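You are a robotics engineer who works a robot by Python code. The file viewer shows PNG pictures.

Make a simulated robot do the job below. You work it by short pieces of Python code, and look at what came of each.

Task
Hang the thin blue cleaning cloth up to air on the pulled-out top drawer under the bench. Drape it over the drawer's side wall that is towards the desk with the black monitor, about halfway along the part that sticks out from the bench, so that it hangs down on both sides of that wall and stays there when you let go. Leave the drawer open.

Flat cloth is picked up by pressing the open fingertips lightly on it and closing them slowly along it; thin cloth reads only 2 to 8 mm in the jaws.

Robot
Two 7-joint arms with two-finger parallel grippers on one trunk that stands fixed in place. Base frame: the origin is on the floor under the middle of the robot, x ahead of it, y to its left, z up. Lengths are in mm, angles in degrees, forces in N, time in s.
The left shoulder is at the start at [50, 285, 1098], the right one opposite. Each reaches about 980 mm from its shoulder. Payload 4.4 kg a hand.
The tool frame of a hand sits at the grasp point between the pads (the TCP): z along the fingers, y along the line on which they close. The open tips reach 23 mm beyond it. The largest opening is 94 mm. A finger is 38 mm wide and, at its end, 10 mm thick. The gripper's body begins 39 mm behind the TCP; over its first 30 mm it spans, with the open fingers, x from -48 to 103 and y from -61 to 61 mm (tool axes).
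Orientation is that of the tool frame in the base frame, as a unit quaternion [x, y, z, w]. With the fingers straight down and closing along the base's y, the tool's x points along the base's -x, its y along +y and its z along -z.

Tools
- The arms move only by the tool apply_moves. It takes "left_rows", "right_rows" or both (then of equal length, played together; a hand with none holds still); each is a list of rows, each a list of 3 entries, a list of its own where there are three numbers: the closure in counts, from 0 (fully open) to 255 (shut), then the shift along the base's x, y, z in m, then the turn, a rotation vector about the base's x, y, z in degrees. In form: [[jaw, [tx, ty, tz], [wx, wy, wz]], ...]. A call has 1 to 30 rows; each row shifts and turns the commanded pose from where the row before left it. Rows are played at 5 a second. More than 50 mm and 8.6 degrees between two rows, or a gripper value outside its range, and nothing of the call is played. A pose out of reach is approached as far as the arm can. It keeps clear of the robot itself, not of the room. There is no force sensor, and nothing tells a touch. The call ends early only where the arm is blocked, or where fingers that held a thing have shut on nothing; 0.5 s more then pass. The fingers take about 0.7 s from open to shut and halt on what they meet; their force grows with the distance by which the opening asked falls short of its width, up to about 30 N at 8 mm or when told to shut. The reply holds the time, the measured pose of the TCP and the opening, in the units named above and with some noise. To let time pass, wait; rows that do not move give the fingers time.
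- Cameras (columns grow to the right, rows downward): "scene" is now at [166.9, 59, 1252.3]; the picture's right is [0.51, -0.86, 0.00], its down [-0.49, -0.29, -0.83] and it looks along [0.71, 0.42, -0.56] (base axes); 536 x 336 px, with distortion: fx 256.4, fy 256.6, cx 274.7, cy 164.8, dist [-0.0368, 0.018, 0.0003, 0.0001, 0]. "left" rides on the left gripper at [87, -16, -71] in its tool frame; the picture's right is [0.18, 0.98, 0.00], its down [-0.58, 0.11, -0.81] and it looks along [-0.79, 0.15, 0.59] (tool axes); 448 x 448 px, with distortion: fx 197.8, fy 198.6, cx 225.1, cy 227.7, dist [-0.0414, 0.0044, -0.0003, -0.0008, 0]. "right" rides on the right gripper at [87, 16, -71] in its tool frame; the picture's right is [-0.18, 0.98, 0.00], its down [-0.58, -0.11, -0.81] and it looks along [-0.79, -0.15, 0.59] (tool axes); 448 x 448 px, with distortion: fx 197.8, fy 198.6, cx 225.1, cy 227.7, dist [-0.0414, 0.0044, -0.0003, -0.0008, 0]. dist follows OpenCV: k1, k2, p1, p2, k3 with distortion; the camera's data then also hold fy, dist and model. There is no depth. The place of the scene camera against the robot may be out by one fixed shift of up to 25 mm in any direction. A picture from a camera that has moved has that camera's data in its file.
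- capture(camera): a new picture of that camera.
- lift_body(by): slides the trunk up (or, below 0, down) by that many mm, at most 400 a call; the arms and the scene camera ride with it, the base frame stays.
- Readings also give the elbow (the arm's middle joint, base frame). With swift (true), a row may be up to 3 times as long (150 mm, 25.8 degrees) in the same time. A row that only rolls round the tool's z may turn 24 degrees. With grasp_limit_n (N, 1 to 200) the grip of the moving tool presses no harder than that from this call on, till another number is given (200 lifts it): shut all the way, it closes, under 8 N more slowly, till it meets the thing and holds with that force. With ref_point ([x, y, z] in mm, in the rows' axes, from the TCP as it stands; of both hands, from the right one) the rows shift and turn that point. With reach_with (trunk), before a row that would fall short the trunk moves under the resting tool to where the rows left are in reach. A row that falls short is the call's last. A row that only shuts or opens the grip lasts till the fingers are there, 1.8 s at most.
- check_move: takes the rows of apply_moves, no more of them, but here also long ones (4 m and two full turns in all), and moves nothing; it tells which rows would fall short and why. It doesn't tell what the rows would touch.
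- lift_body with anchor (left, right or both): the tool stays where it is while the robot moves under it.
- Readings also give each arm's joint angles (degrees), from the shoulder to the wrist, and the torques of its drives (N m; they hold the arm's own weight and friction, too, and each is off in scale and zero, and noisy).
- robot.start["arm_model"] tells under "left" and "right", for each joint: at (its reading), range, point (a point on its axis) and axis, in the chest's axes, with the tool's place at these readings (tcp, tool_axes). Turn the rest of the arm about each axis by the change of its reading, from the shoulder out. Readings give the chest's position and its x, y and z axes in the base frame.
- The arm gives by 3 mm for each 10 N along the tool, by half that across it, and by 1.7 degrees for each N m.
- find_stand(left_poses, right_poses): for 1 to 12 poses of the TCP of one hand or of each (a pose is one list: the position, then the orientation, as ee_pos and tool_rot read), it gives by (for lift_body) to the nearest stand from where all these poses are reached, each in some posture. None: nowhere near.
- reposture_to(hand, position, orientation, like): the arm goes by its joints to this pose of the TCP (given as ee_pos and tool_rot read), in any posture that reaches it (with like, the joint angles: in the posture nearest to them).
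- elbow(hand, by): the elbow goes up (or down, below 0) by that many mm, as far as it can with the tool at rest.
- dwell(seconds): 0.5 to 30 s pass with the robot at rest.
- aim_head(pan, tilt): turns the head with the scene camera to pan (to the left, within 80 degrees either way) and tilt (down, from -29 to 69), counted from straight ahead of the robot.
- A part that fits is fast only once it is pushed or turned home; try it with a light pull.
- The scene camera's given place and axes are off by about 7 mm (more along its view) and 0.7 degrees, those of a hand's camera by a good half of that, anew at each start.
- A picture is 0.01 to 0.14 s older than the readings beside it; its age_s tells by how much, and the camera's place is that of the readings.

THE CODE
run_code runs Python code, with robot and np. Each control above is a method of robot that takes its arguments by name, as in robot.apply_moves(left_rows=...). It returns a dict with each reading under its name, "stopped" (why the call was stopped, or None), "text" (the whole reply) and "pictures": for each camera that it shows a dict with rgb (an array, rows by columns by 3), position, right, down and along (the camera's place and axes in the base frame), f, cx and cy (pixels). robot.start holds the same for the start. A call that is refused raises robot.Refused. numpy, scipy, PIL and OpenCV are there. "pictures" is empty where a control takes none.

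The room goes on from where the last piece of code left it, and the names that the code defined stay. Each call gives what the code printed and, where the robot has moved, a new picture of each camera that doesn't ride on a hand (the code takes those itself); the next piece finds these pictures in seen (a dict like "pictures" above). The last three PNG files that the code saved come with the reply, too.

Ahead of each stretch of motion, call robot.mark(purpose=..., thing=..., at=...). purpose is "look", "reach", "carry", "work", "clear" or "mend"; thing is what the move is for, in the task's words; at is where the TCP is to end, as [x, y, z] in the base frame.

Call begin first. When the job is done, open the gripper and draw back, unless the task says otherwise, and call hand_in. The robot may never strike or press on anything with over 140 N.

Request:
begin()

```text
The code runs in /workdir/runs/start0.
time: 0.0
left_ee_pos: [471.4, 520.2, 1129.2]
left_tool_rot: [-0.001, 1.0, 0.0, 0.0]
left_gripper_width: 94.1
left_joint angles: [96.7, 78.0, -69.6, 107.1, 99.9, -115.2, 31.7]
left_joint torques: [13.83, -2.09, 10.22, -1.99, 0.02, 0.03, 0.0]
left_elbow: [155.8, 690.4, 1118.0]
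right_ee_pos: [562.4, 80.9, 1102.5]
right_tool_rot: [0.0, 1.0, 0.001, 0.0]
right_gripper_width: 94.1
right_joint angles: [96.0, 3.3, -74.1, 80.6, -86.6, 107.0, -101.4]
right_joint torques: [32.0, 1.41, 13.4, -0.22, -0.06, 0.1, 0.12]
right_elbow: [467.7, -288.2, 1149.1]
trunk travel left (down, up): [-178.0, 386.0]
chest position: [0.1, -0.8, 1098.1]
chest axes: [[1.0, 0.0, 0.0], [0.0, 1.0, 0.0], [0.0, 0.0, 1.0]]
head pan, tilt: [30.7, 34.4]
at 0 s; pictures: scene
```

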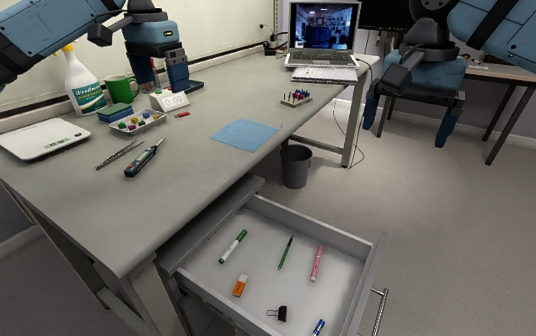

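```python
from PIL import Image
import cv2
print(robot.start.keys())
print(robot.start['text'])
print(robot.start['arm_model'])
P={}
for c in ['scene','left','right']:
    r=robot.capture(camera=c)
    p=r['pictures'][c]; P[c]=p
    print({k:v for k,v in p.items() if k!='rgb'})
    Image.fromarray(p['rgb']).resize((p['rgb'].shape[1]*3,p['rgb'].shape[0]*3) if c=='scene' else (896,896),Image.LANCZOS).save(c+'.png')
```

```text
dict_keys(['stopped', 'text', 'time', 'left_ee_pos', 'left_tool_rot', 'left_gripper_width', 'left_joint angles', 'left_joint torques', 'left_elbow', 'right_ee_pos', 'right_tool_rot', 'right_gripper_width', 'right_joint angles', 'right_joint torques', 'right_elbow', 'trunk travel left (down, up)', 'chest position', 'chest axes', 'head pan, tilt', 'pictures', 'arm_model'])
time: 0.0
left_ee_pos: [471.4, 520.2, 1129.2]
left_tool_rot: [-0.001, 1.0, 0.0, 0.0]
left_gripper_width: 94.1
left_joint angles: [96.7, 78.0, -69.6, 107.1, 99.9, -115.2, 31.7]
left_joint torques: [13.83, -2.09, 10.22, -1.99, 0.02, 0.03, 0.0]
left_elbow: [155.8, 690.4, 1118.0]
right_ee_pos: [562.4, 80.9, 1102.5]
right_tool_rot: [0.0, 1.0, 0.001, 0.0]
right_gripper_width: 94.1
right_joint angles: [96.0, 3.3, -74.1, 80.6, -86.6, 107.0, -101.4]
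right_joint torques: [32.0, 1.41, 13.4, -0.22, -0.06, 0.1, 0.12]
right_elbow: [467.7, -288.2, 1149.1]
trunk travel left (down, up): [-178.0, 386.0]
chest position: [0.1, -0.8, 1098.1]
chest axes: [[1.0, 0.0, 0.0], [0.0, 1.0, 0.0], [0.0, 0.0, 1.0]]
head pan, tilt: [30.7, 34.4]
{'left': {'at': [96.7, 77.97, -69.59, 107.09, 99.92, -115.17, 31.67], 'range': [[-66.0, 170.0], [-23.0, 147.0], [-147.0, 147.0], [2.0, 144.0], [-164.0, 164.0], [-115.0, 115.0], [-172.0, 172.0]], 'point': [[50.0, 209.4, 0.0], [50.0, 285.0, 0.0], [76.1, 408.2, 3.1], [154.3, 691.9, 19.3], [262.0, 648.7, 76.9], [471.6, 519.8, 192.8], [471.6, 519.8, 137.8]], 'axis': [[0.0, -1.0, 0.0], [-0.1167, 0.0, 0.9932], [-0.2069, -0.9781, -0.0243], [0.448, -0.0726, -0.8911], [-0.7705, 0.4741, -0.4261], [-0.5238, -0.8518, -0.0006], [-0.0011, 0.0, 1.0]], 'slides': [False, False, False, False, False, False, False], 'tcp': [471.7, 519.8, 30.8], 'tool_axes': [[-1.0, -0.0014, -0.0011], [-0.0014, 1.0, 0.0], [0.0011, 0.0, -1.0]]}, 'right': {'at': [95.95, 3.31, -74.08, 80.6, -86.61, 106.96, -101.38], 'range': [[-66.0, 170.0], [-23.0, 147.0], [-147.0, 147.0], [2.0, 144.0], [-164.0, 164.0], [-115.0, 115.0], [-172.0, 172.0]], 'point': [[50.0, -209.4, 0.0], [50.0, -285.0, 0.0], [175.1, -292.3, 13.0], [467.6, -290.1, 49.0], [511.2, -174.3, 87.5], [562.6, 80.7, 166.9], [562.6, 80.7, 111.9]], 'axis': [[0.0, -1.0, 0.0], [0.1037, 0.0, -0.9946], [0.9929, -0.0578, 0.1035], [-0.1155, -0.2738, 0.9548], [0.1887, 0.9377, 0.2917], [-0.9803, 0.1973, -0.0001], [0.0001, 0.0, -1.0]], 'slides': [False, False, False, False, False, False, False], 'tcp': [562.6, 80.7, 4.9], 'tool_axes': [[-1.0, 0.0, -0.0001], [0.0, 1.0, 0.0], [0.0001, 0.0, -1.0]]}}
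{'position': array([ 166.9,   59. , 1252.3]), 'right': array([ 0.5103, -0.86  ,  0.    ]), 'down': array([-0.4858, -0.2883, -0.8251]), 'along': array([ 0.7096,  0.4211, -0.5649]), 'f': 256.4, 'cx': 274.7, 'cy': 164.8, 'fy': 256.6, 'dist': array([-0.0368,  0.018 ,  0.0003,  0.0001,  0.    ]), 'model': 'radial', 'age_s': 0.033}
{'position': array([ 385.6,  503.4, 1199.3]), 'right': array([-1.844e-01,  9.828e-01, -7.000e-04]), 'down': array([0.5809, 0.1096, 0.8065]), 'along': array([ 0.7928,  0.1483, -0.5912]), 'f': 197.8, 'cx': 225.1, 'cy': 227.7, 'fy': 198.6, 'dist': array([-0.0414,  0.0044, -0.0003, -0.0008,  0.    ]), 'model': 'radial', 'age_s': 0.047}
{'position': array([ 476.7,   97.2, 1174.2]), 'right': array([ 1.849e-01,  9.827e-01, -9.000e-04]), 'down': array([ 0.5807, -0.1085,  0.8068]), 'along': array([ 0.7928, -0.1497, -0.5908]), 'f': 197.8, 'cx': 225.1, 'cy': 227.7, 'fy': 198.6, 'dist': array([-0.0414,  0.0044, -0.0003, -0.0008,  0.    ]), 'model': 'radial', 'age_s': 0.038}
at 0 s; pictures: scene.png, left.png, right.png
```

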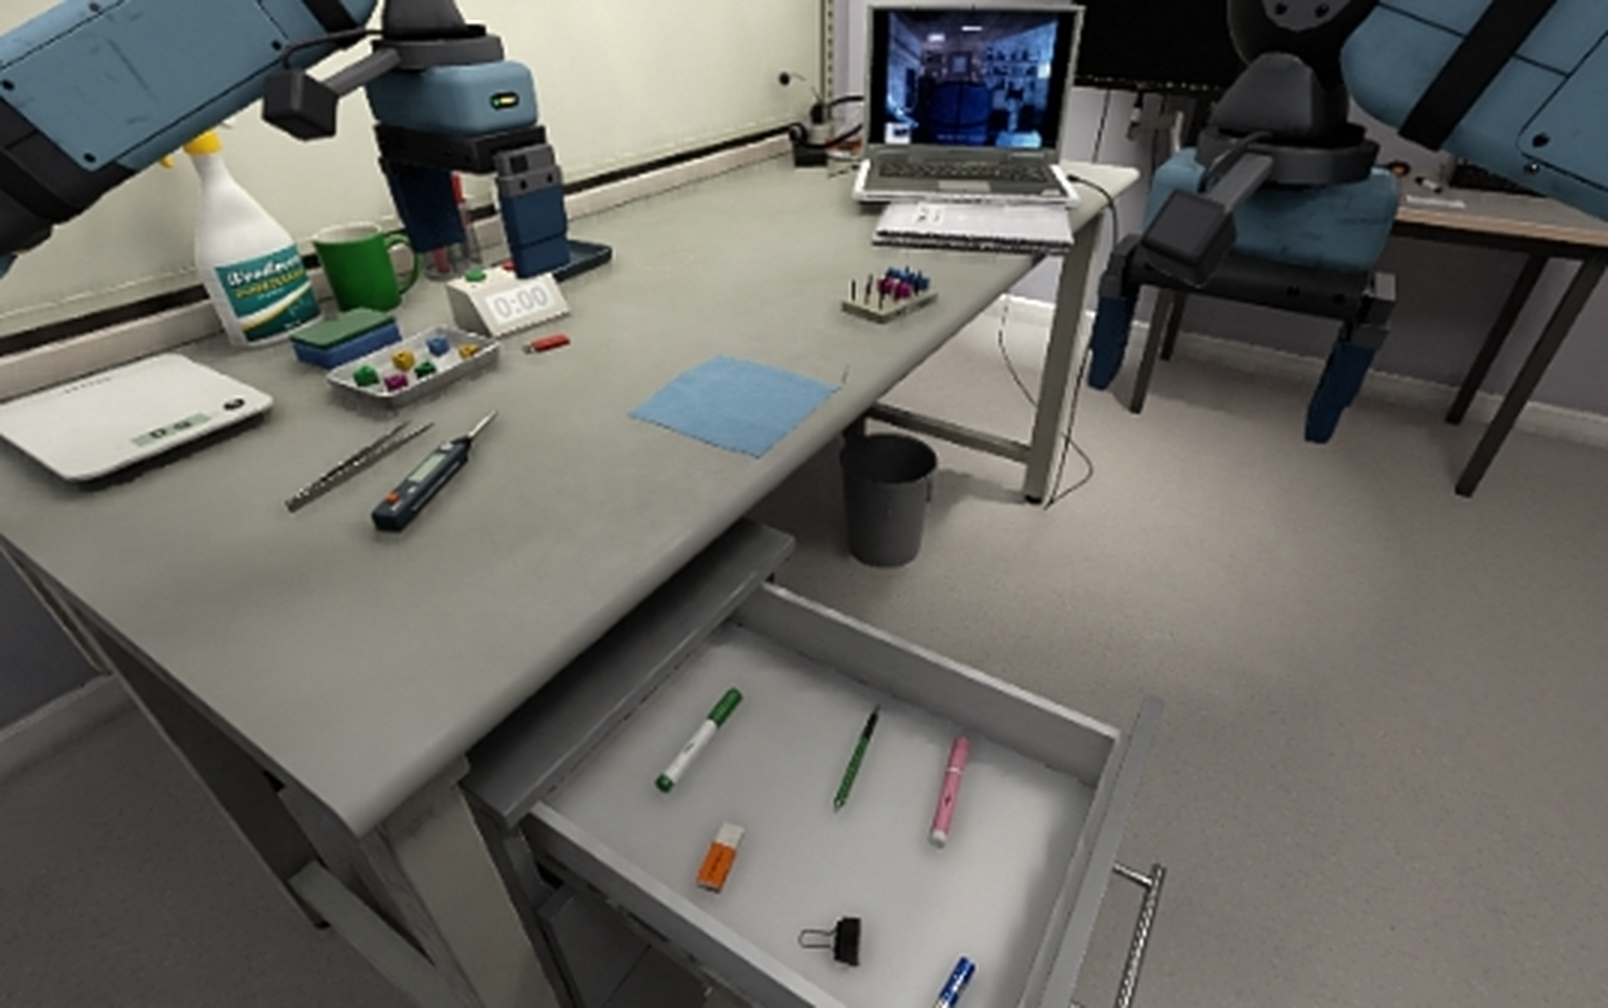

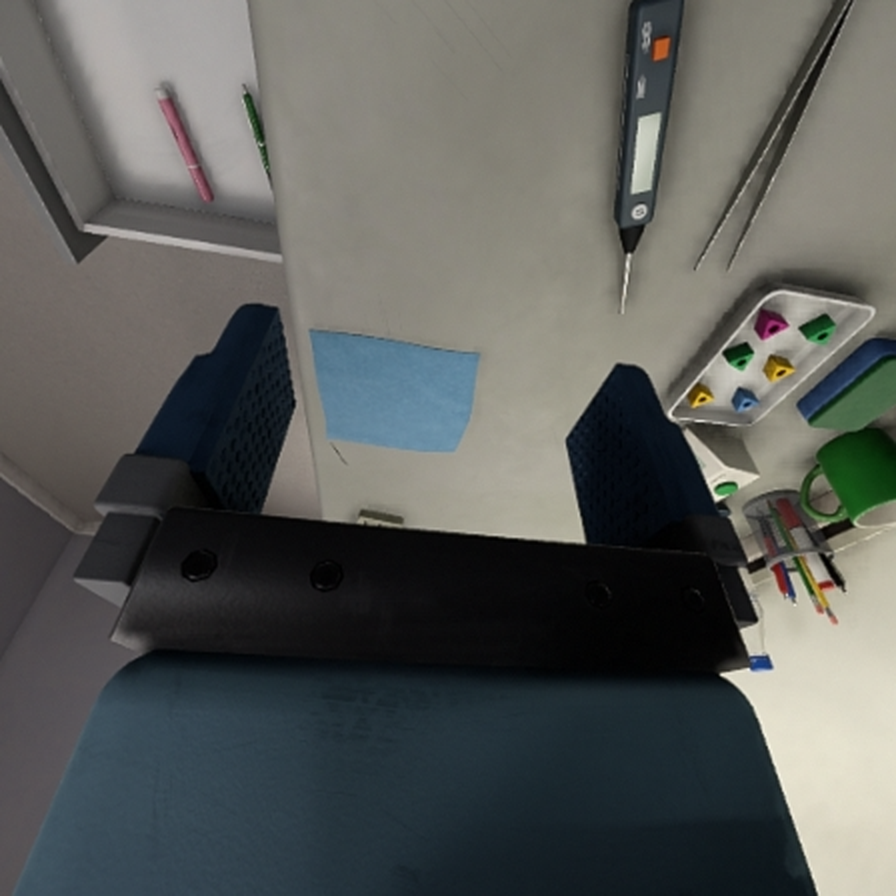

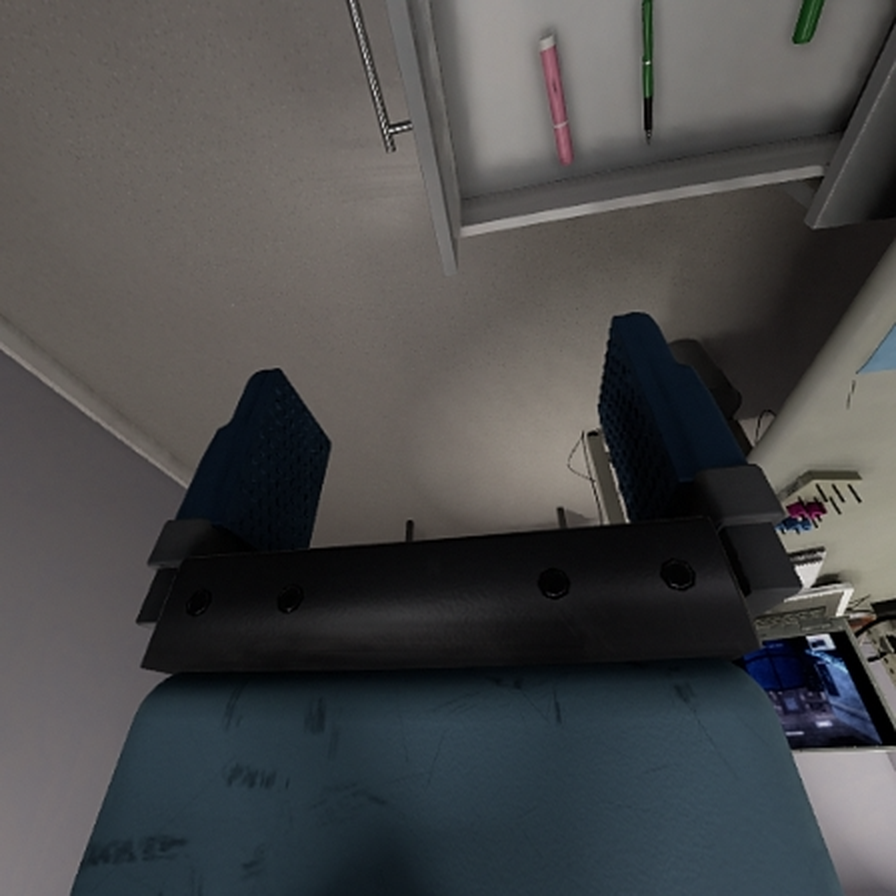

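```python
def ray(p,uv):
    K=np.array([[p['f'],0,p['cx']],[0,p['fy'],p['cy']],[0,0,1]])
    n=cv2.undistortPoints(np.array([[uv]],float),K,np.array(p['dist']))[0,0]
    d=n[0]*p['right']+n[1]*p['down']+p['along']
    return np.array(p['position']),d/np.linalg.norm(d)
def proj(p,X):
    K=np.array([[p['f'],0,p['cx']],[0,p['fy'],p['cy']],[0,0,1]])
    X=np.atleast_2d(X)-p['position']
    C=np.stack([X@p['right'],X@p['down'],X@p['along']],1)
    return cv2.projectPoints(C,np.zeros(3),np.zeros(3),K,np.array(p['dist']))[0][:,0]
def tri(*obs):
    A=np.zeros((3,3));b=np.zeros(3);R=[]
    for p,uv in obs:
        o,d=ray(p,uv);M=np.eye(3)-np.outer(d,d);A+=M;b+=M@o;R.append((o,M))
    X=np.linalg.solve(A,b)
    return X.round(1),[round(float(np.linalg.norm(M@(X-o))),1) for o,M in R]
def onz(p,uv,z):
    o,d=ray(p,uv);return (o+d*(z-o[2])/d[2]).round(1)
def crop(p,x0,y0,x1,y1,s,name):
    im=Image.fromarray(p['rgb']).crop((x0,y0,x1,y1)).resize(((x1-x0)*s,(y1-y0)*s),Image.BICUBIC);im.save(name)
def S(u,v,s=3): return ((u+.5)/s-.5,(v+.5)/s-.5)
sc,L,R=P['scene'],P['left'],P['right']
print('cloth')
print(tri((sc,S(758,458)),(L,S(310,329,2))))
print(tri((sc,S(628,414)),(L,S(480,352,2))))
print(tri((sc,S(719,355)),(L,S(456,451,2))))
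print(tri((sc,S(839,387)),(L,S(329,436,2))), tri((sc,S(839,387)),(L,S(329,436,2)),(R,S(857,373,2))),tri((L,S(329,436,2)),(R,S(857,373,2))))
print('probe tip',tri((sc,S(495,411)),(L,S(622,313,2))))
print('wall front',tri((sc,S(1118,733)),(R,S(462,231,2))),tri((L,S(84,228,2)),(R,S(462,231,2))))
print('wall back',tri((sc,S(768,586)),(R,S(823,171,2))))
print('front corner',tri((sc,S(1153,698)),(R,S(450,274,2)),(L,S(80,261,2))))
print('pink',tri((sc,S(963,738)),(R,S(567,163,2)),(L,S(209,200,2))),tri((R,S(567,163,2)),(L,S(209,200,2))))
print('pink2',tri((sc,S(937,845)),(R,S(546,35,2)),(L,S(160,85,2))))
print('cab corner',tri((sc,S(794,540)),(R,S(809,223,2))))
crop(sc,190,100,310,170,10,'a.png');crop(sc,230,160,410,280,8,'b.png');crop(R,200,50,448,150,6,'c.png')
```

```text
cloth
(array([638.9, 412.9, 886.5]), [5.2, 5.2])
(array([643.2, 577.5, 882.1]), [8.4, 8.4])
(array([811.8, 588.4, 879.1]), [5.7, 5.7])
(array([801.9, 421.5, 885. ]), [4.9, 4.9]) (array([786.5, 422.2, 896.8]), [10.5, 5.8, 8.0]) (array([780.7, 426.8, 899.7]), [3.5, 3.5])
probe tip (array([569.5, 688.2, 891.2]), [10.0, 10.0])
wall front (array([699.6,  64.6, 671.1]), [4.6, 4.6]) (array([699.9,  68.3, 662.2]), [2.6, 2.6])
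wall back (array([683.4, 444. , 702.5]), [8.7, 8.7])
front corner (array([747.5,  43.6, 674.6]), [6.9, 1.5, 7.4])
pink (array([676.1, 205. , 590.8]), [10.1, 3.6, 7.9]) (array([673.3, 208.5, 587.5]), [3.2, 3.2])
pink2 (array([553.8, 180.3, 588.5]), [10.5, 3.5, 8.5])
cab corner (array([714.6, 426. , 747.6]), [4.3, 4.3])
at 0 s; pictures: a.png, b.png, c.png
```

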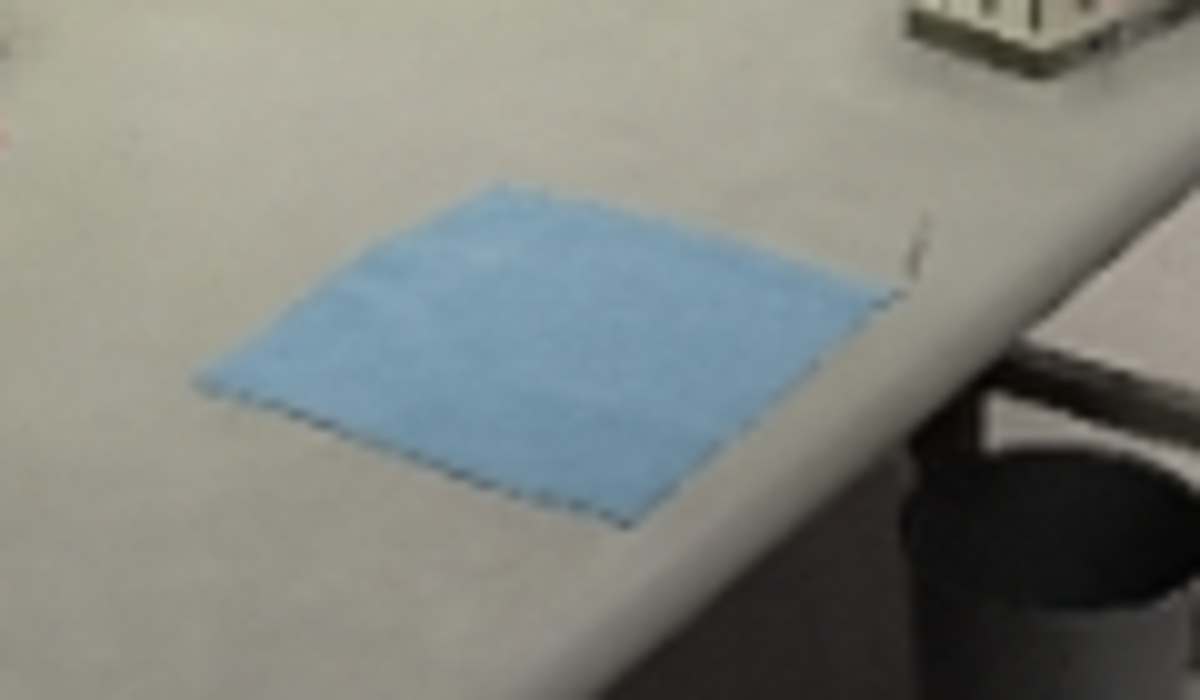

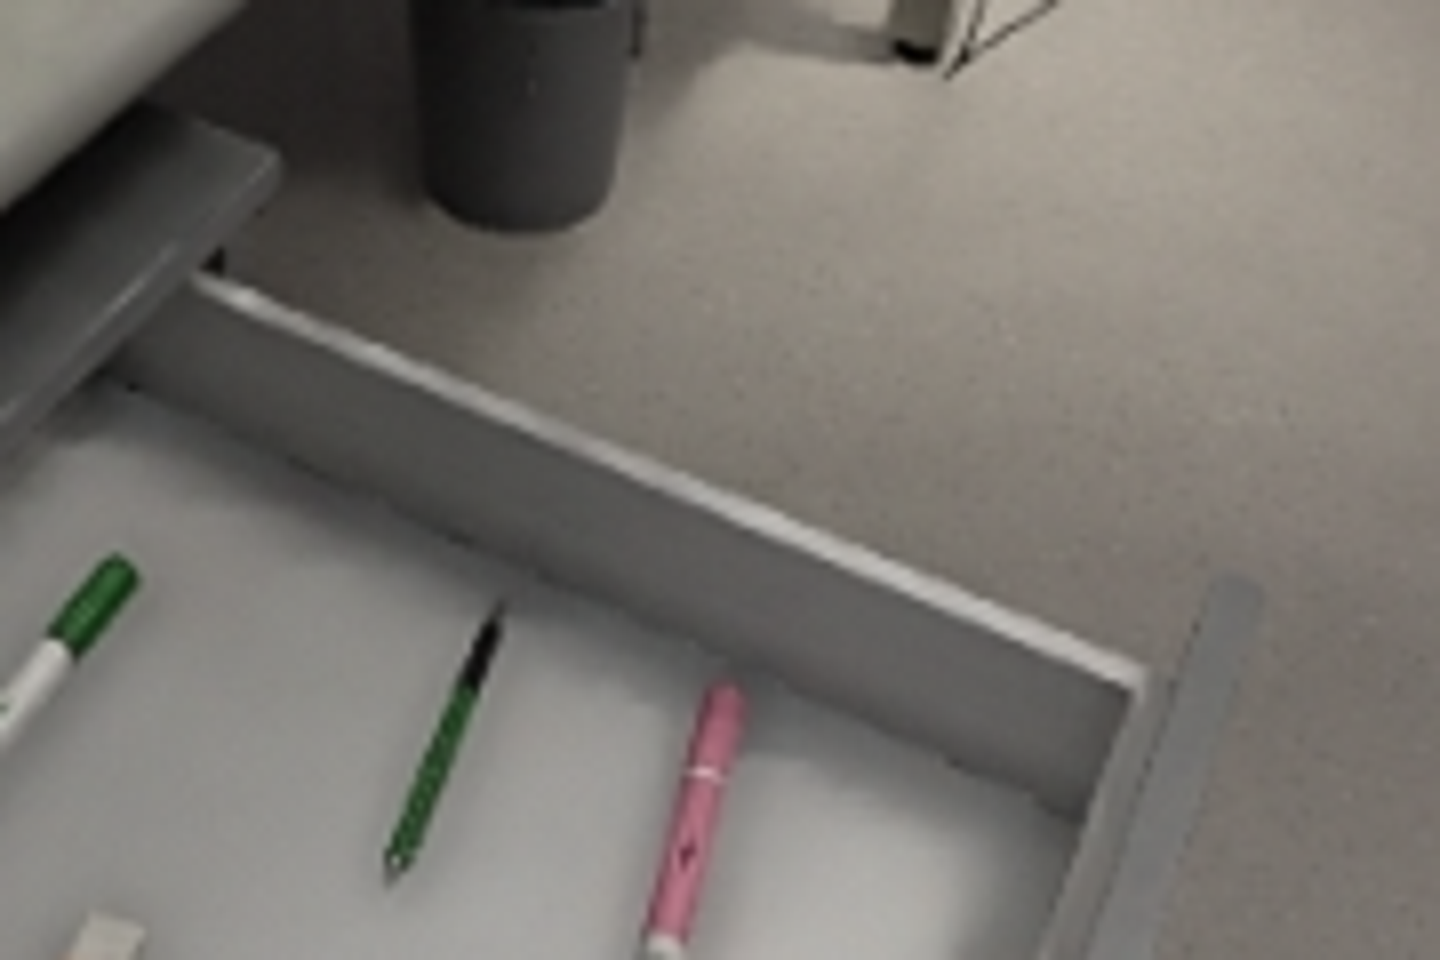

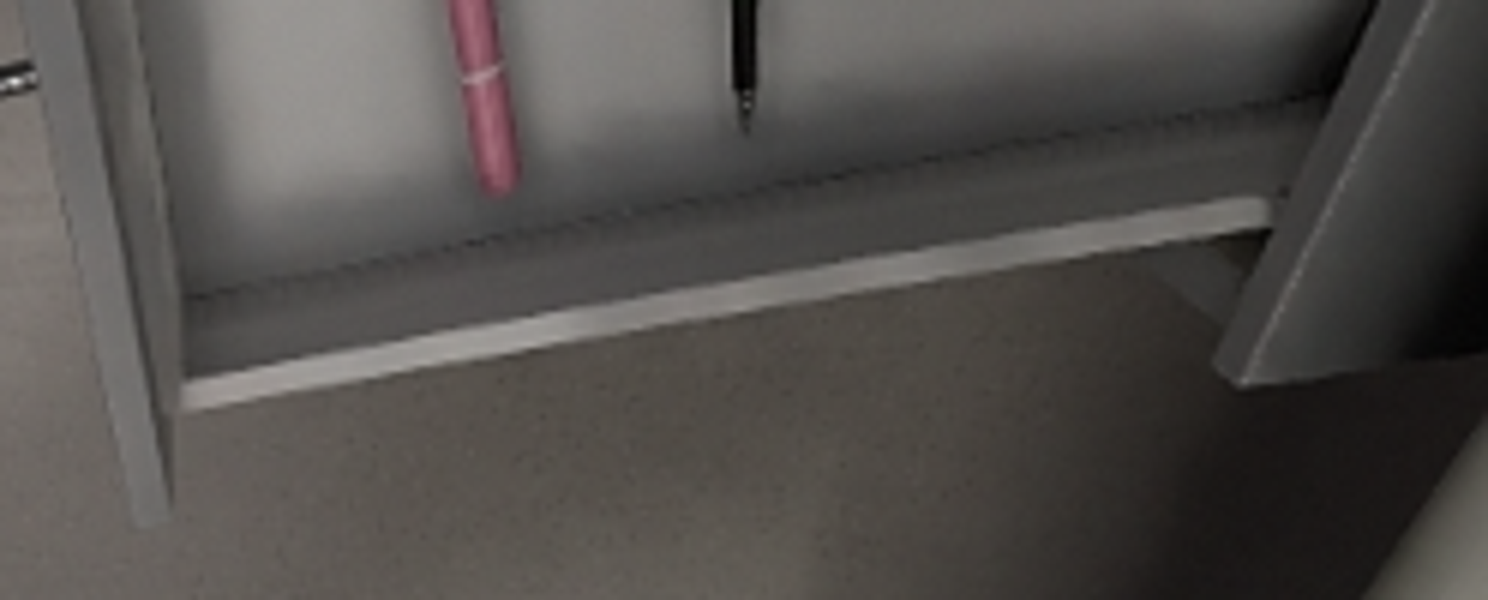

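```python
from scipy.spatial.transform import Rotation as Rot
for z in (880,890,900):
    c=[onz(L,S(*uv,2),z) for uv in [(310,329),(480,352),(456,451),(329,436)]]
    print(z,c,[round(np.linalg.norm(c[i]-c[i-1])) for i in range(4)])
    print(' edge',[onz(L,S(*uv,2),z-10) for uv in [(247,0),(282,260),(320,510)]])
r=robot.check_move(left_rows=[[130,[.2,-.022,-.14],[0,0,90]],[130,[0,0,-.075],[0,0,0]],[255,[0.03,0,.16],[0,0,0]],[255,[0.05,-.265,0],[0,0,0]],[255,[0,0,-.36],[0,0,0]],[255,[-.09,0,-.03],[0,0,0]]])
print(r['text'])
q=(Rot.from_rotvec([0,0,90],degrees=True)*Rot.from_quat([0,1,0,0])).as_quat();print(q)
print(robot.find_stand(left_poses=[[672,498,912,*q],[750,235,710,*q],[660,235,680,*q]])['text'])
```

```text
880 [array([637.7, 413.6, 880. ]), array([634.8, 580. , 880. ]), array([801.6, 588.4, 880. ]), array([800.5, 422.2, 880. ])] [163, 166, 167, 166]
 edge [array([424.5, 394.3, 870. ]), array([578. , 393.4, 870. ]), array([1025.3,  391.8,  870. ])]
890 [array([629.8, 416.4, 890. ]), array([627. , 577.6, 890. ]), array([788.5, 585.8, 890. ]), array([787.5, 424.8, 890. ])] [158, 161, 162, 161]
 edge [array([423.3, 397.7, 880. ]), array([572.2, 396.8, 880. ]), array([1005.9,  395.2,  880. ])]
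900 [array([621.9, 419.2, 900. ]), array([619.2, 575.2, 900. ]), array([775.5, 583.1, 900. ]), array([774.5, 427.3, 900. ])] [153, 156, 156, 156]
 edge [array([422.1, 401. , 890. ]), array([566.3, 400.1, 890. ]), array([986.4, 398.6, 890. ])]
every row is in reach
[-0.70710678  0.70710678  0.          0.        ]
by: -100.0
at 0 s; pictures: scene
```

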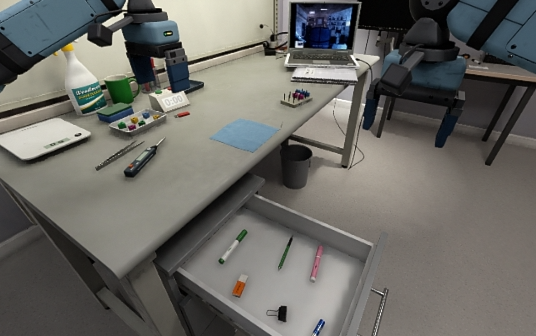

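```python
AM=robot.start['arm_model']
def fk(q,side='left',chest=(0,0,1098.1)):
    m=AM[side];Rm=np.eye(3);t=np.zeros(3);pts=[];axs=[]
    for i in range(7):
        p=np.array(m['point'][i]);a=np.array(m['axis'][i]);a=a/np.linalg.norm(a)
        pts.append(Rm@p+t+chest);axs.append(Rm@a)
        Ri=Rot.from_rotvec(a*np.radians(q[i]-m['at'][i])).as_matrix()
        t=Rm@(p-Ri@p)+t;Rm=Rm@Ri
    return Rm@np.array(m['tcp'])+t+chest,Rm@np.array(m['tool_axes']).T,np.array(pts),np.array(axs)
def jac(q):
    p,Rm,pts,axs=fk(q);return np.vstack([np.cross(axs,(p-pts)/1000).T,axs.T])
def follow(q,pos,Rt,n=40):
    q=np.array(q,float);p0,R0,_,_=fk(q);rv=Rot.from_matrix(Rt@R0.T).as_rotvec()
    for s in np.linspace(0,1,n)[1:]:
        for _ in range(3):
            p,Rm,_,_=fk(q)
            e=np.r_[(p0+(pos-p0)*s-p)/1000,Rot.from_matrix(Rot.from_rotvec(rv*s).as_matrix()@R0@Rm.T).as_rotvec()]
            q+=np.degrees(np.linalg.pinv(jac(q))@e)
    return q
RG=Rot.from_quat(q).as_matrix()
qq=robot.start['left_joint angles']
for pos in [(665,498,985),(665,498,912),(700,498,1060),(750,235,1000),(750,235,710),(660,235,680)]:
    qq=follow(qq,np.array(pos,float),RG);p,_,pts,_=fk(qq)
    seg=np.vstack([np.linspace(pts[1],pts[3],20),np.linspace(pts[3],pts[4],10),np.linspace(pts[4],pts[5],20)])
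    d=np.hypot(np.maximum(0,392-seg[:,1]),np.maximum(0,seg[:,2]-892))
    print(pos,qq.round(),pts[3].round(),d.min().round())
```

```text
(665, 498, 985) [ 87.  58. -78.  80.  87. -99. 112.] [ 291.  629. 1089.] 197.0
(665, 498, 912) [ 81.  58. -80.  81.  85. -92. 112.] [ 287.  631. 1065.] 173.0
(700, 498, 1060) [  93.   51.  -77.   70.   87. -105.  108.] [ 327.  601. 1119.] 213.0
(750, 235, 1000) [ 89.  28. -79.  67.  86. -99. 129.] [ 429.  466. 1098.] 206.0
(750, 235, 710) [ 70.  24. -86.  58.  77. -77. 124.] [418. 439. 966.] 41.0
(660, 235, 680) [ 66.  33. -88.  78.  72. -75. 136.] [380. 500. 952.] 9.0
at 0 s; pictures: none, as the robot has not moved
```

```python
cmd=np.array([471.6,520.0,1129.0]);cmdR=Rot.from_quat([0,1,0,0]);jaw=0
def show(r):
    print(r['stopped'],'t',r['time'],r['left_ee_pos'],r['left_tool_rot'],'w',r['left_gripper_width'],'\n q',r['left_joint angles'],'tau',r['left_joint torques'],'elb',r['left_elbow'],'chest',r['chest position'])
def ease(n):
    w=np.minimum(1,np.minimum(np.arange(1,n+1),np.arange(n,0,-1))/2.5);return w/w.sum()
def go(pos,n,rot=(0,0,0),j=None,**kw):
    global cmd,cmdR,jaw,last
    j=jaw if j is None else j;w=ease(n);d=(np.array(pos,float)-cmd)/1000;c=np.cumsum(w)
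    rows=[[int(round(jaw+(j-jaw)*c[i])),list(d*w[i]),list(np.array(rot,float)*w[i])] for i in range(n)]
    last=robot.apply_moves(left_rows=rows,**kw);cmd=np.array(pos,float);cmdR=Rot.from_rotvec(rot,degrees=True)*cmdR;jaw=j;show(last);return last
def snap(c,name=None,s=2):
    p=robot.capture(camera=c)['pictures'][c]
    Image.fromarray(p['rgb']).resize((p['rgb'].shape[1]*s,p['rgb'].shape[0]*s),Image.LANCZOS).save((name or c)+'.png');return p
robot.mark(purpose='reach',thing='thin blue cleaning cloth',at=[665,498,975])
go([665,498,975],13,rot=(0,0,90),j=125)
L1=snap('left',s=3);sc1=snap('scene',s=3)
```

```text
None t 3.0 [665.7, 498.1, 976.1] [0.708, -0.706, -0.003, 0.001] w 49.2 
 q [86.5, 57.6, -78.9, 80.2, 86.7, -97.9, 112.4] tau [22.9, 0.68, 12.05, 0.38, -0.07, 0.15, -0.06] elb [294.0, 628.7, 1089.4] chest [0.9, -0.1, 1097.2]
at 3 s; pictures: scene, left.png, scene.png
```

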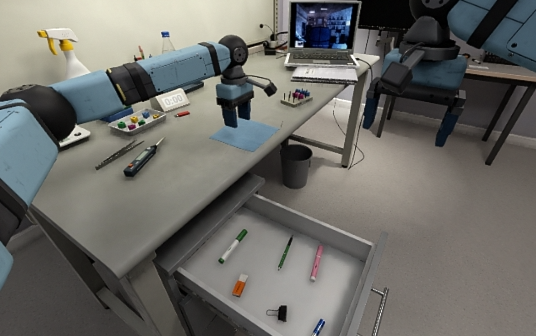

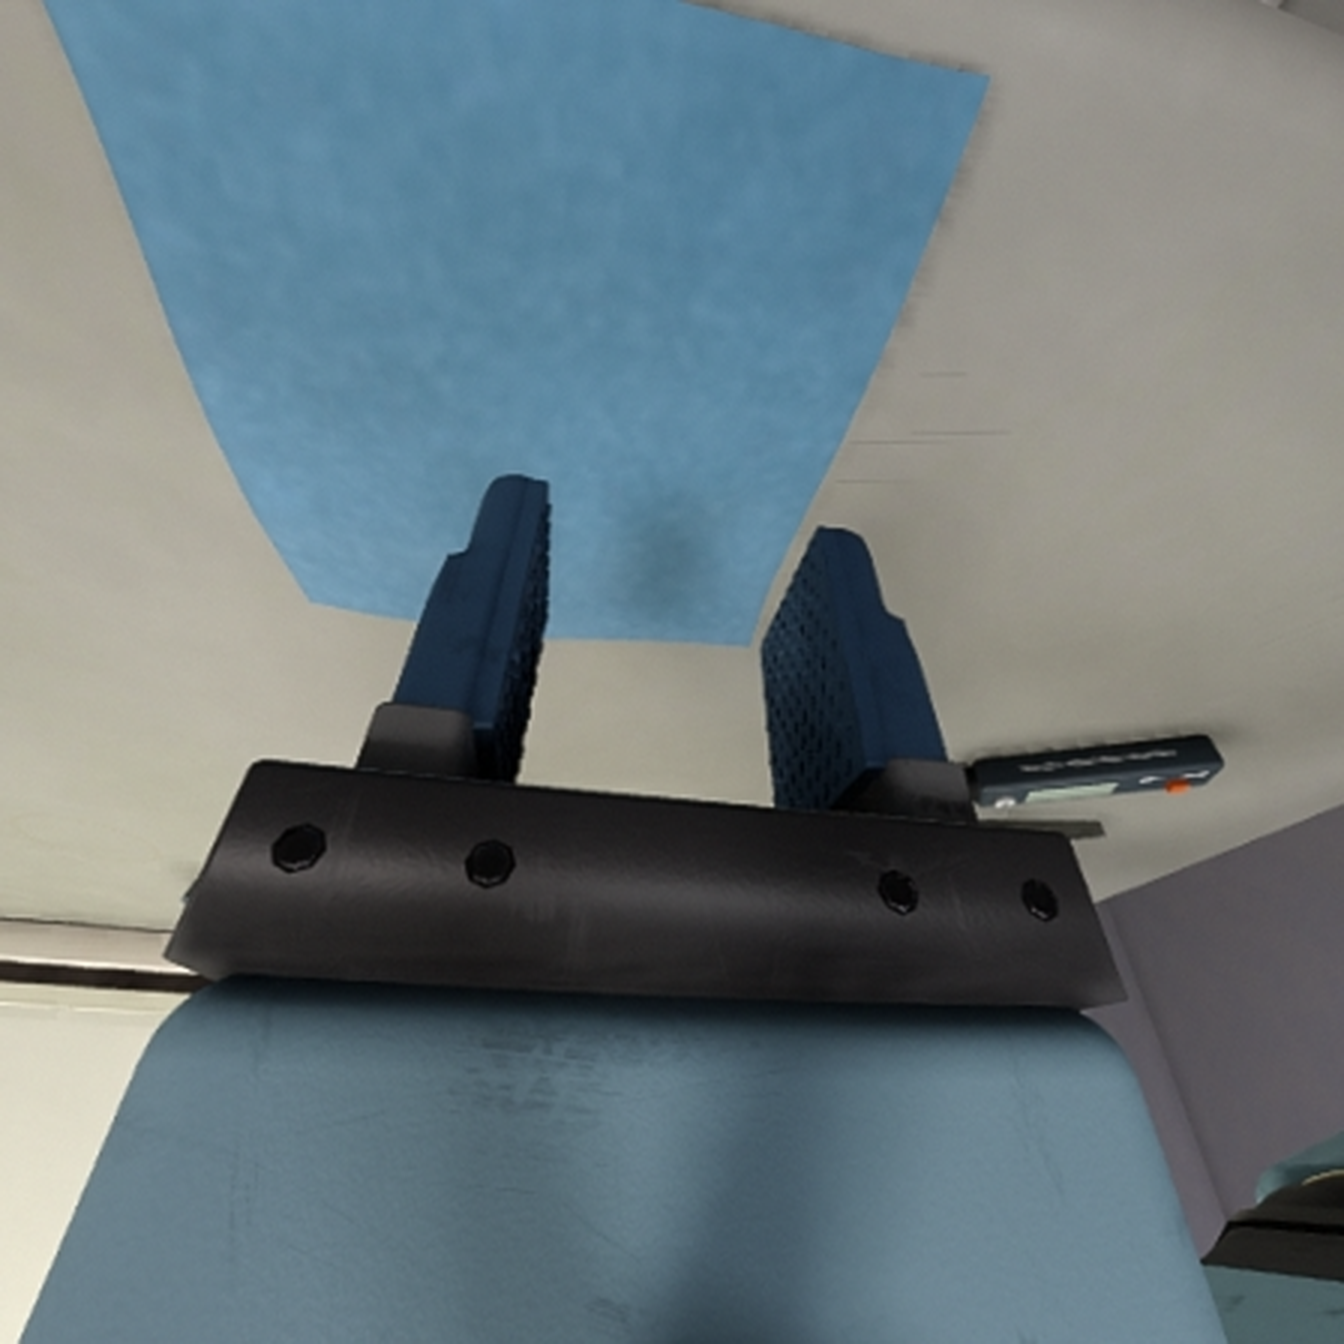

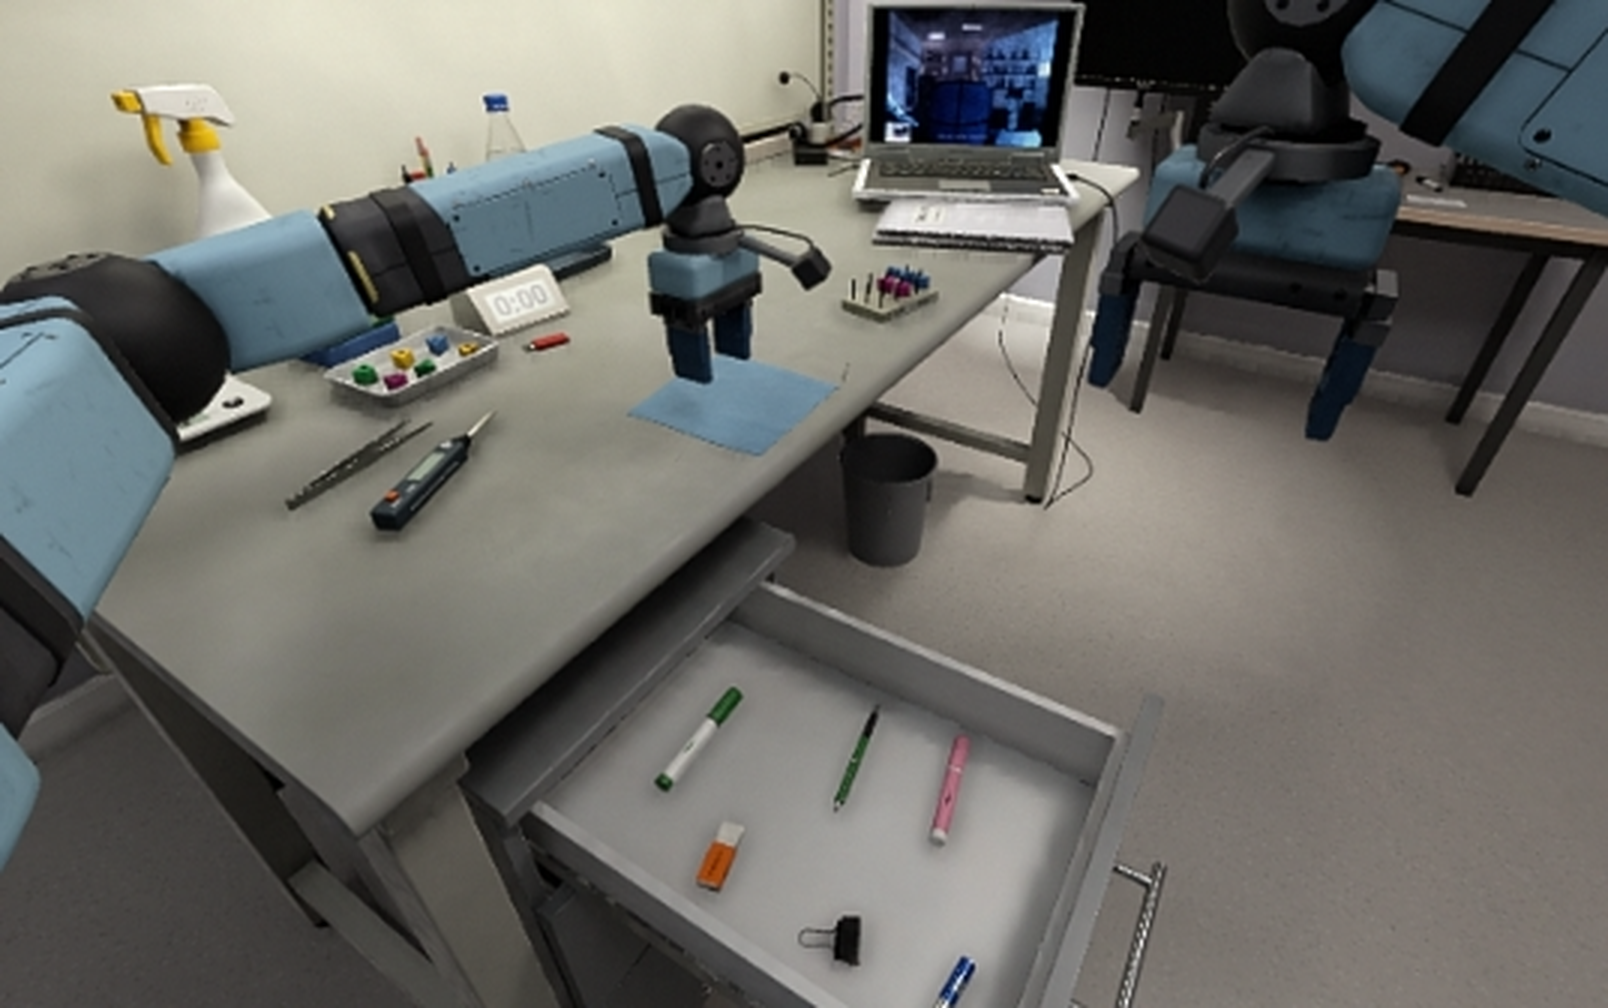

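```python
for a,b in [((310,329),(990,76)),((480,352),(750,646)),((456,451),(310,601))]:
    print(tri((L,S(*a,2)),(L1,S(*b,3))))
print('button',tri((L,S(661,48,2)),(L1,S(1176,788,3))))
r=robot.capture(camera='left');print(r.keys())
def avg(n=6):
    T=[];Pp=[]
    for i in range(n):
        r=robot.capture(camera='left')
        T.append(r['left_joint torques']);Pp.append(r['left_ee_pos'])
    return np.array(T),np.array(Pp),r
try:
    T0,P0,r=avg();print(T0,P0,r['time'])
except Exception as e: print(e)
# fingertip check
Rm=Rot.from_quat(last['left_tool_rot']).as_matrix();p=np.array(last['left_ee_pos'])
for t in [(19,24.6,23),(-19,24.6,23),(19,-24.6,23),(-19,-24.6,23)]:
    print(t,(proj(L1,p+Rm@t)[0]+.5)*3,(proj(sc1,p+Rm@t)[0]+.5)*3)
```

```text
(array([623.8, 417.6, 897.3]), [0.9, 0.9])
(array([621.5, 576.8, 899.2]), [1.8, 1.8])
(array([784.5, 585.4, 895.4]), [1.9, 1.9])
button (array([397.4, 613.8, 924.1]), [1.1, 1.1])
dict_keys(['stopped', 'text', 'taken', 'pictures'])
'left_joint torques'
(19, 24.6, 23) [822.67584662 526.53788563] [691.29567884 376.55853919]
(-19, 24.6, 23) [765.10035068 648.02154756] [658.43603721 367.25760129]
(19, -24.6, 23) [571.47553222 486.79251042] [724.63296559 356.95194612]
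(-19, -24.6, 23) [564.27822881 623.12924769] [692.584631   348.51791308]
at 3 s; pictures: none, as the robot has not moved
```

```python
robot.mark(purpose='reach',thing='thin blue cleaning cloth',at=[657,498,920])
r0=go([657,498,927],5,rot=(0,0,1),j=138)
def force(r,r0):
    J=jac(r['left_joint angles']);dt=np.array(r['left_joint torques'])-np.array(r0['left_joint torques'])
    return (-np.linalg.lstsq(J[:3].T,dt,rcond=None)[0]).round(1)
r1=go([657,498,921],3);print(force(r1,r0))
L2=snap('left',s=3)
```

```text
None t 4.6 [658.0, 497.3, 928.4] [0.714, -0.7, -0.001, 0.0] w 43.1 
 q [82.0, 58.8, -79.2, 82.1, 85.5, -93.5, 114.0] tau [23.35, 2.92, 11.22, 0.31, 0.01, -0.01, -0.07] elb [282.6, 635.2, 1063.6] chest [0.8, -0.2, 1097.2]
None t 5.6 [659.2, 497.9, 924.5] [0.714, -0.7, -0.001, 0.0] w 43.1 
 q [81.6, 58.7, -79.1, 82.0, 85.4, -93.1, 113.9] tau [20.93, 2.21, 10.14, 0.36, -0.05, -0.03, 0.03] elb [280.1, 635.3, 1069.0] chest [0.6, -0.5, 1097.3]
[-0.6  0.7  3.7]
at 6 s; pictures: scene, left.png
```

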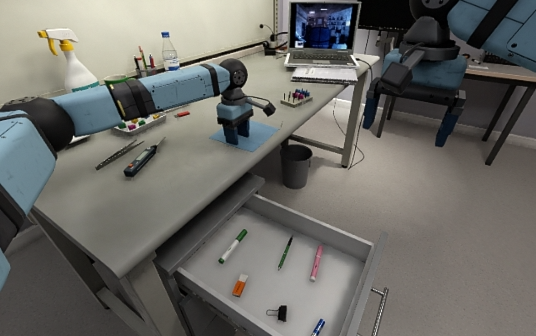

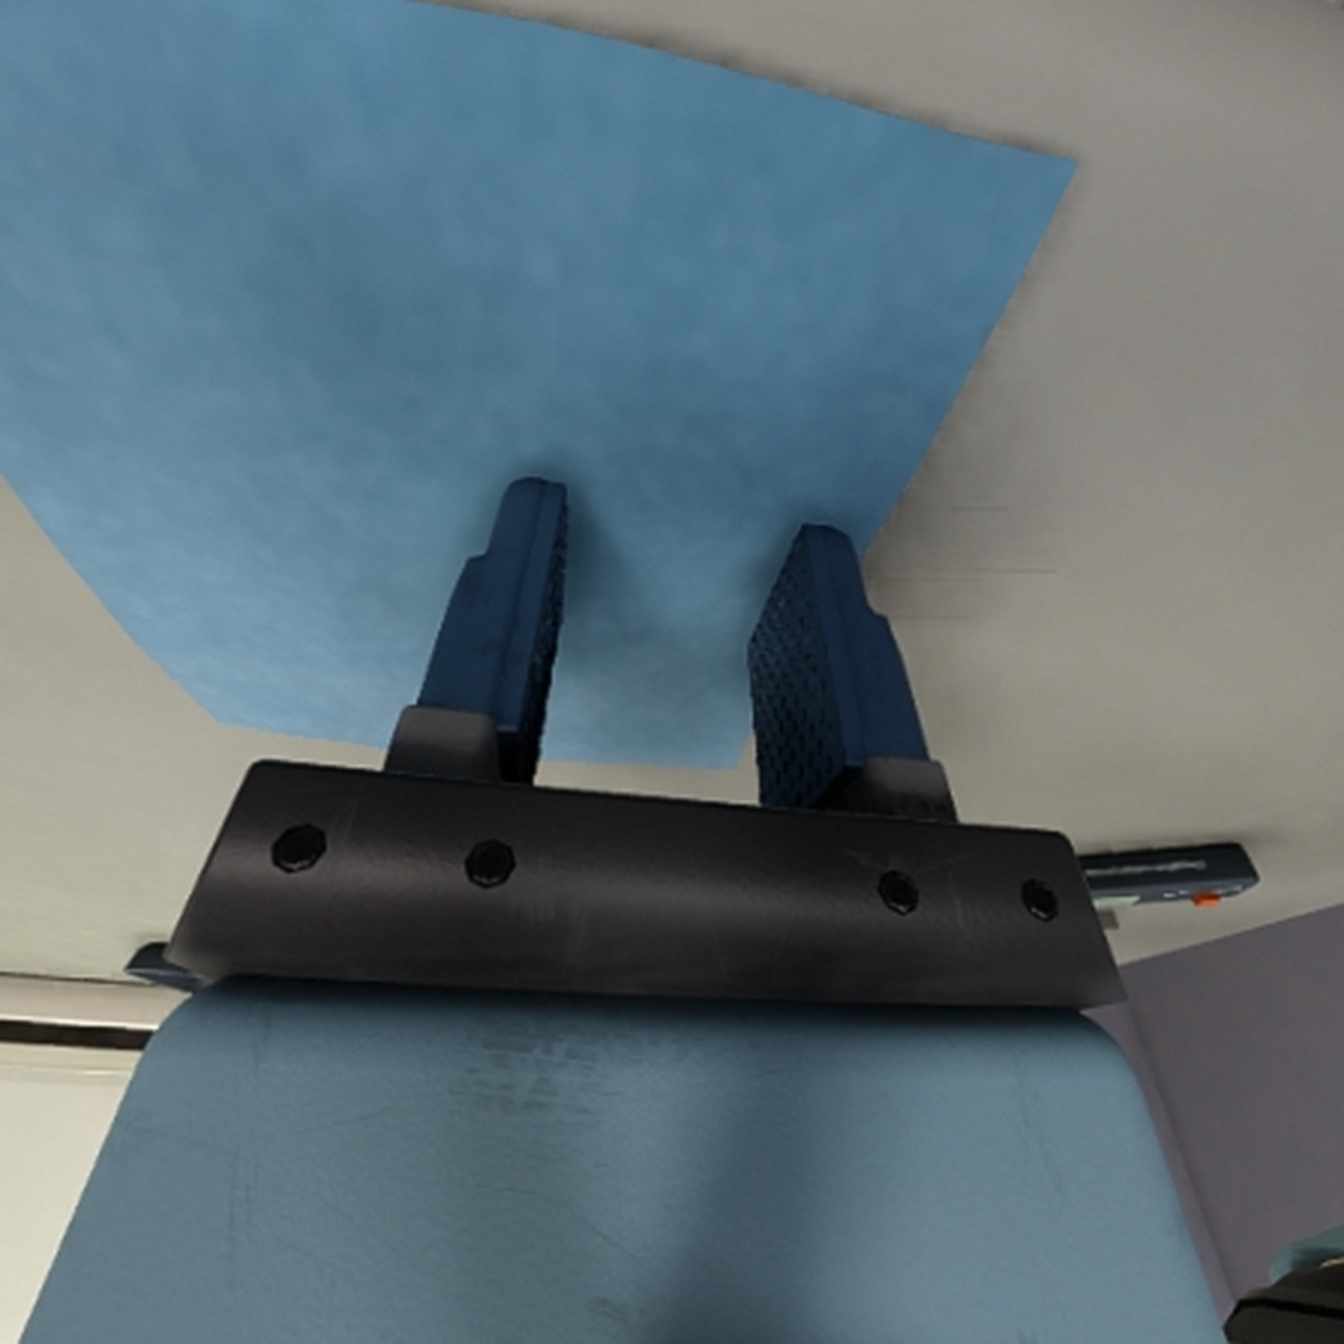

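```python
robot.mark(purpose='reach',thing='thin blue cleaning cloth',at=[657,498,921])
rows=[[int(j),[0,0,-0.0008 if i==0 else 0],[0,0,0]] for i,j in enumerate(np.r_[np.linspace(138,228,9),255])]
last=robot.apply_moves(left_rows=rows);cmd[2]-=.8;jaw=255;show(last);print(force(last,r0))
L3=snap('left',s=2);sc3=robot.capture(camera='scene')['pictures']['scene'];crop(sc3,180,70,320,170,8,'a.png')
```

```text
None t 8.3 [657.8, 496.8, 923.2] [0.714, -0.7, -0.001, 0.0] w 8.4 
 q [81.5, 58.8, -79.1, 82.2, 85.2, -93.2, 114.1] tau [19.51, 1.76, 8.97, 1.17, -0.06, 0.23, -0.07] elb [285.0, 632.0, 1066.9] chest [-0.1, -1.1, 1097.4]
[0.6 1.9 5.9]
at 8 s; pictures: scene, left.png, a.png
```

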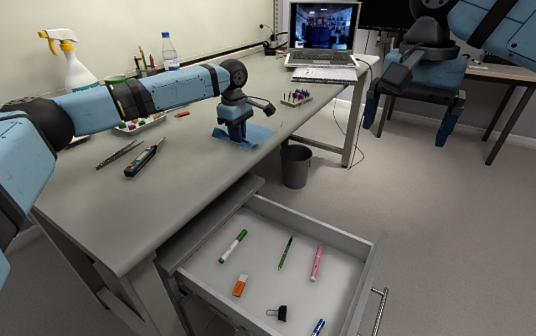

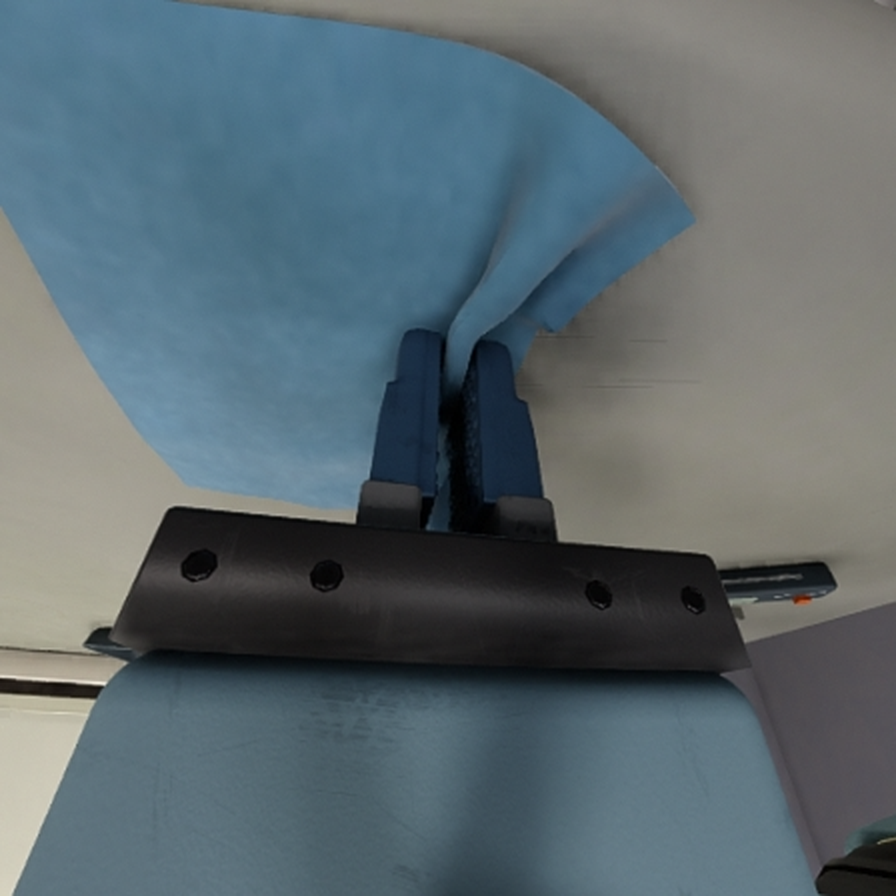

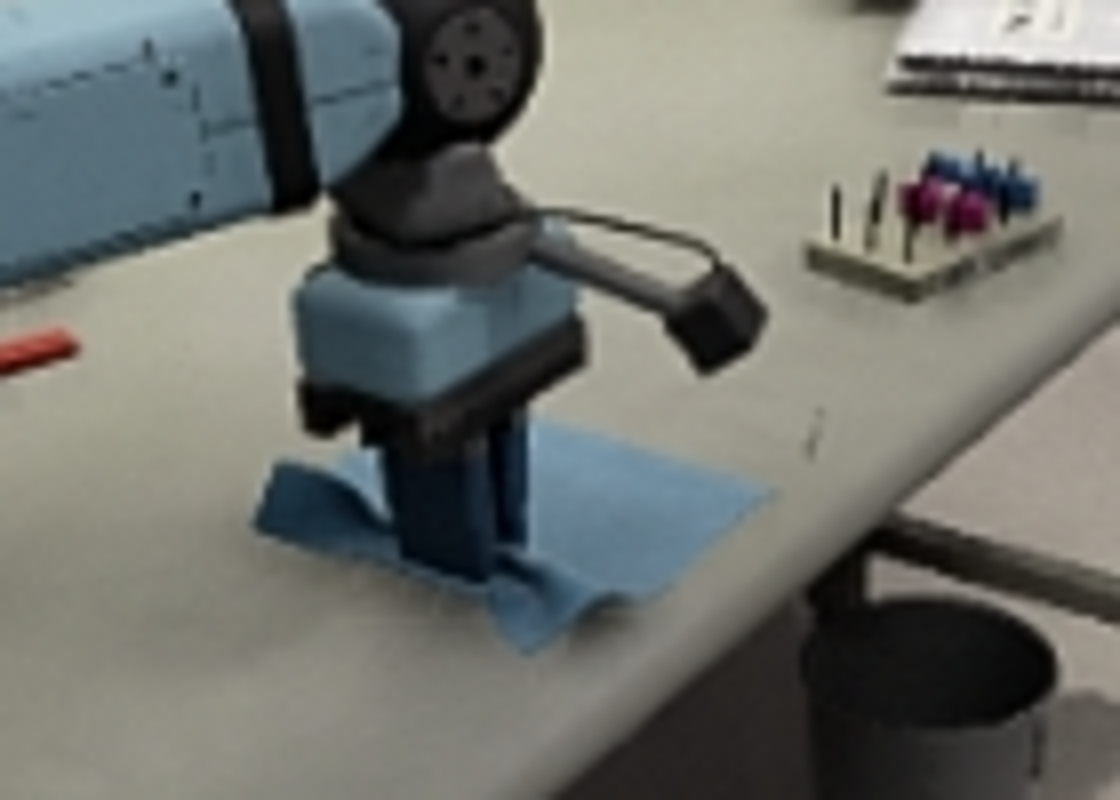

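```python
robot.mark(purpose='carry',thing='thin blue cleaning cloth',at=[700,480,1055])
go([700,480,1055],8,rot=(0,0,-1))
L4=snap('left',s=2);sc4=robot.capture(camera='scene')['pictures']['scene'];crop(sc4,190,40,330,160,8,'a.png');R4=snap('right')
```

```text
None t 10.3 [700.0, 482.1, 1057.0] [0.708, -0.706, 0.001, -0.003] w 8.2 
 q [92.5, 50.7, -76.5, 71.4, 86.3, -104.9, 110.6] tau [25.96, -0.83, 10.35, 0.89, -0.14, 0.2, 0.01] elb [332.7, 596.6, 1112.3] chest [-0.4, -0.1, 1098.5]
at 11 s; pictures: scene, left.png, a.png, right.png
```

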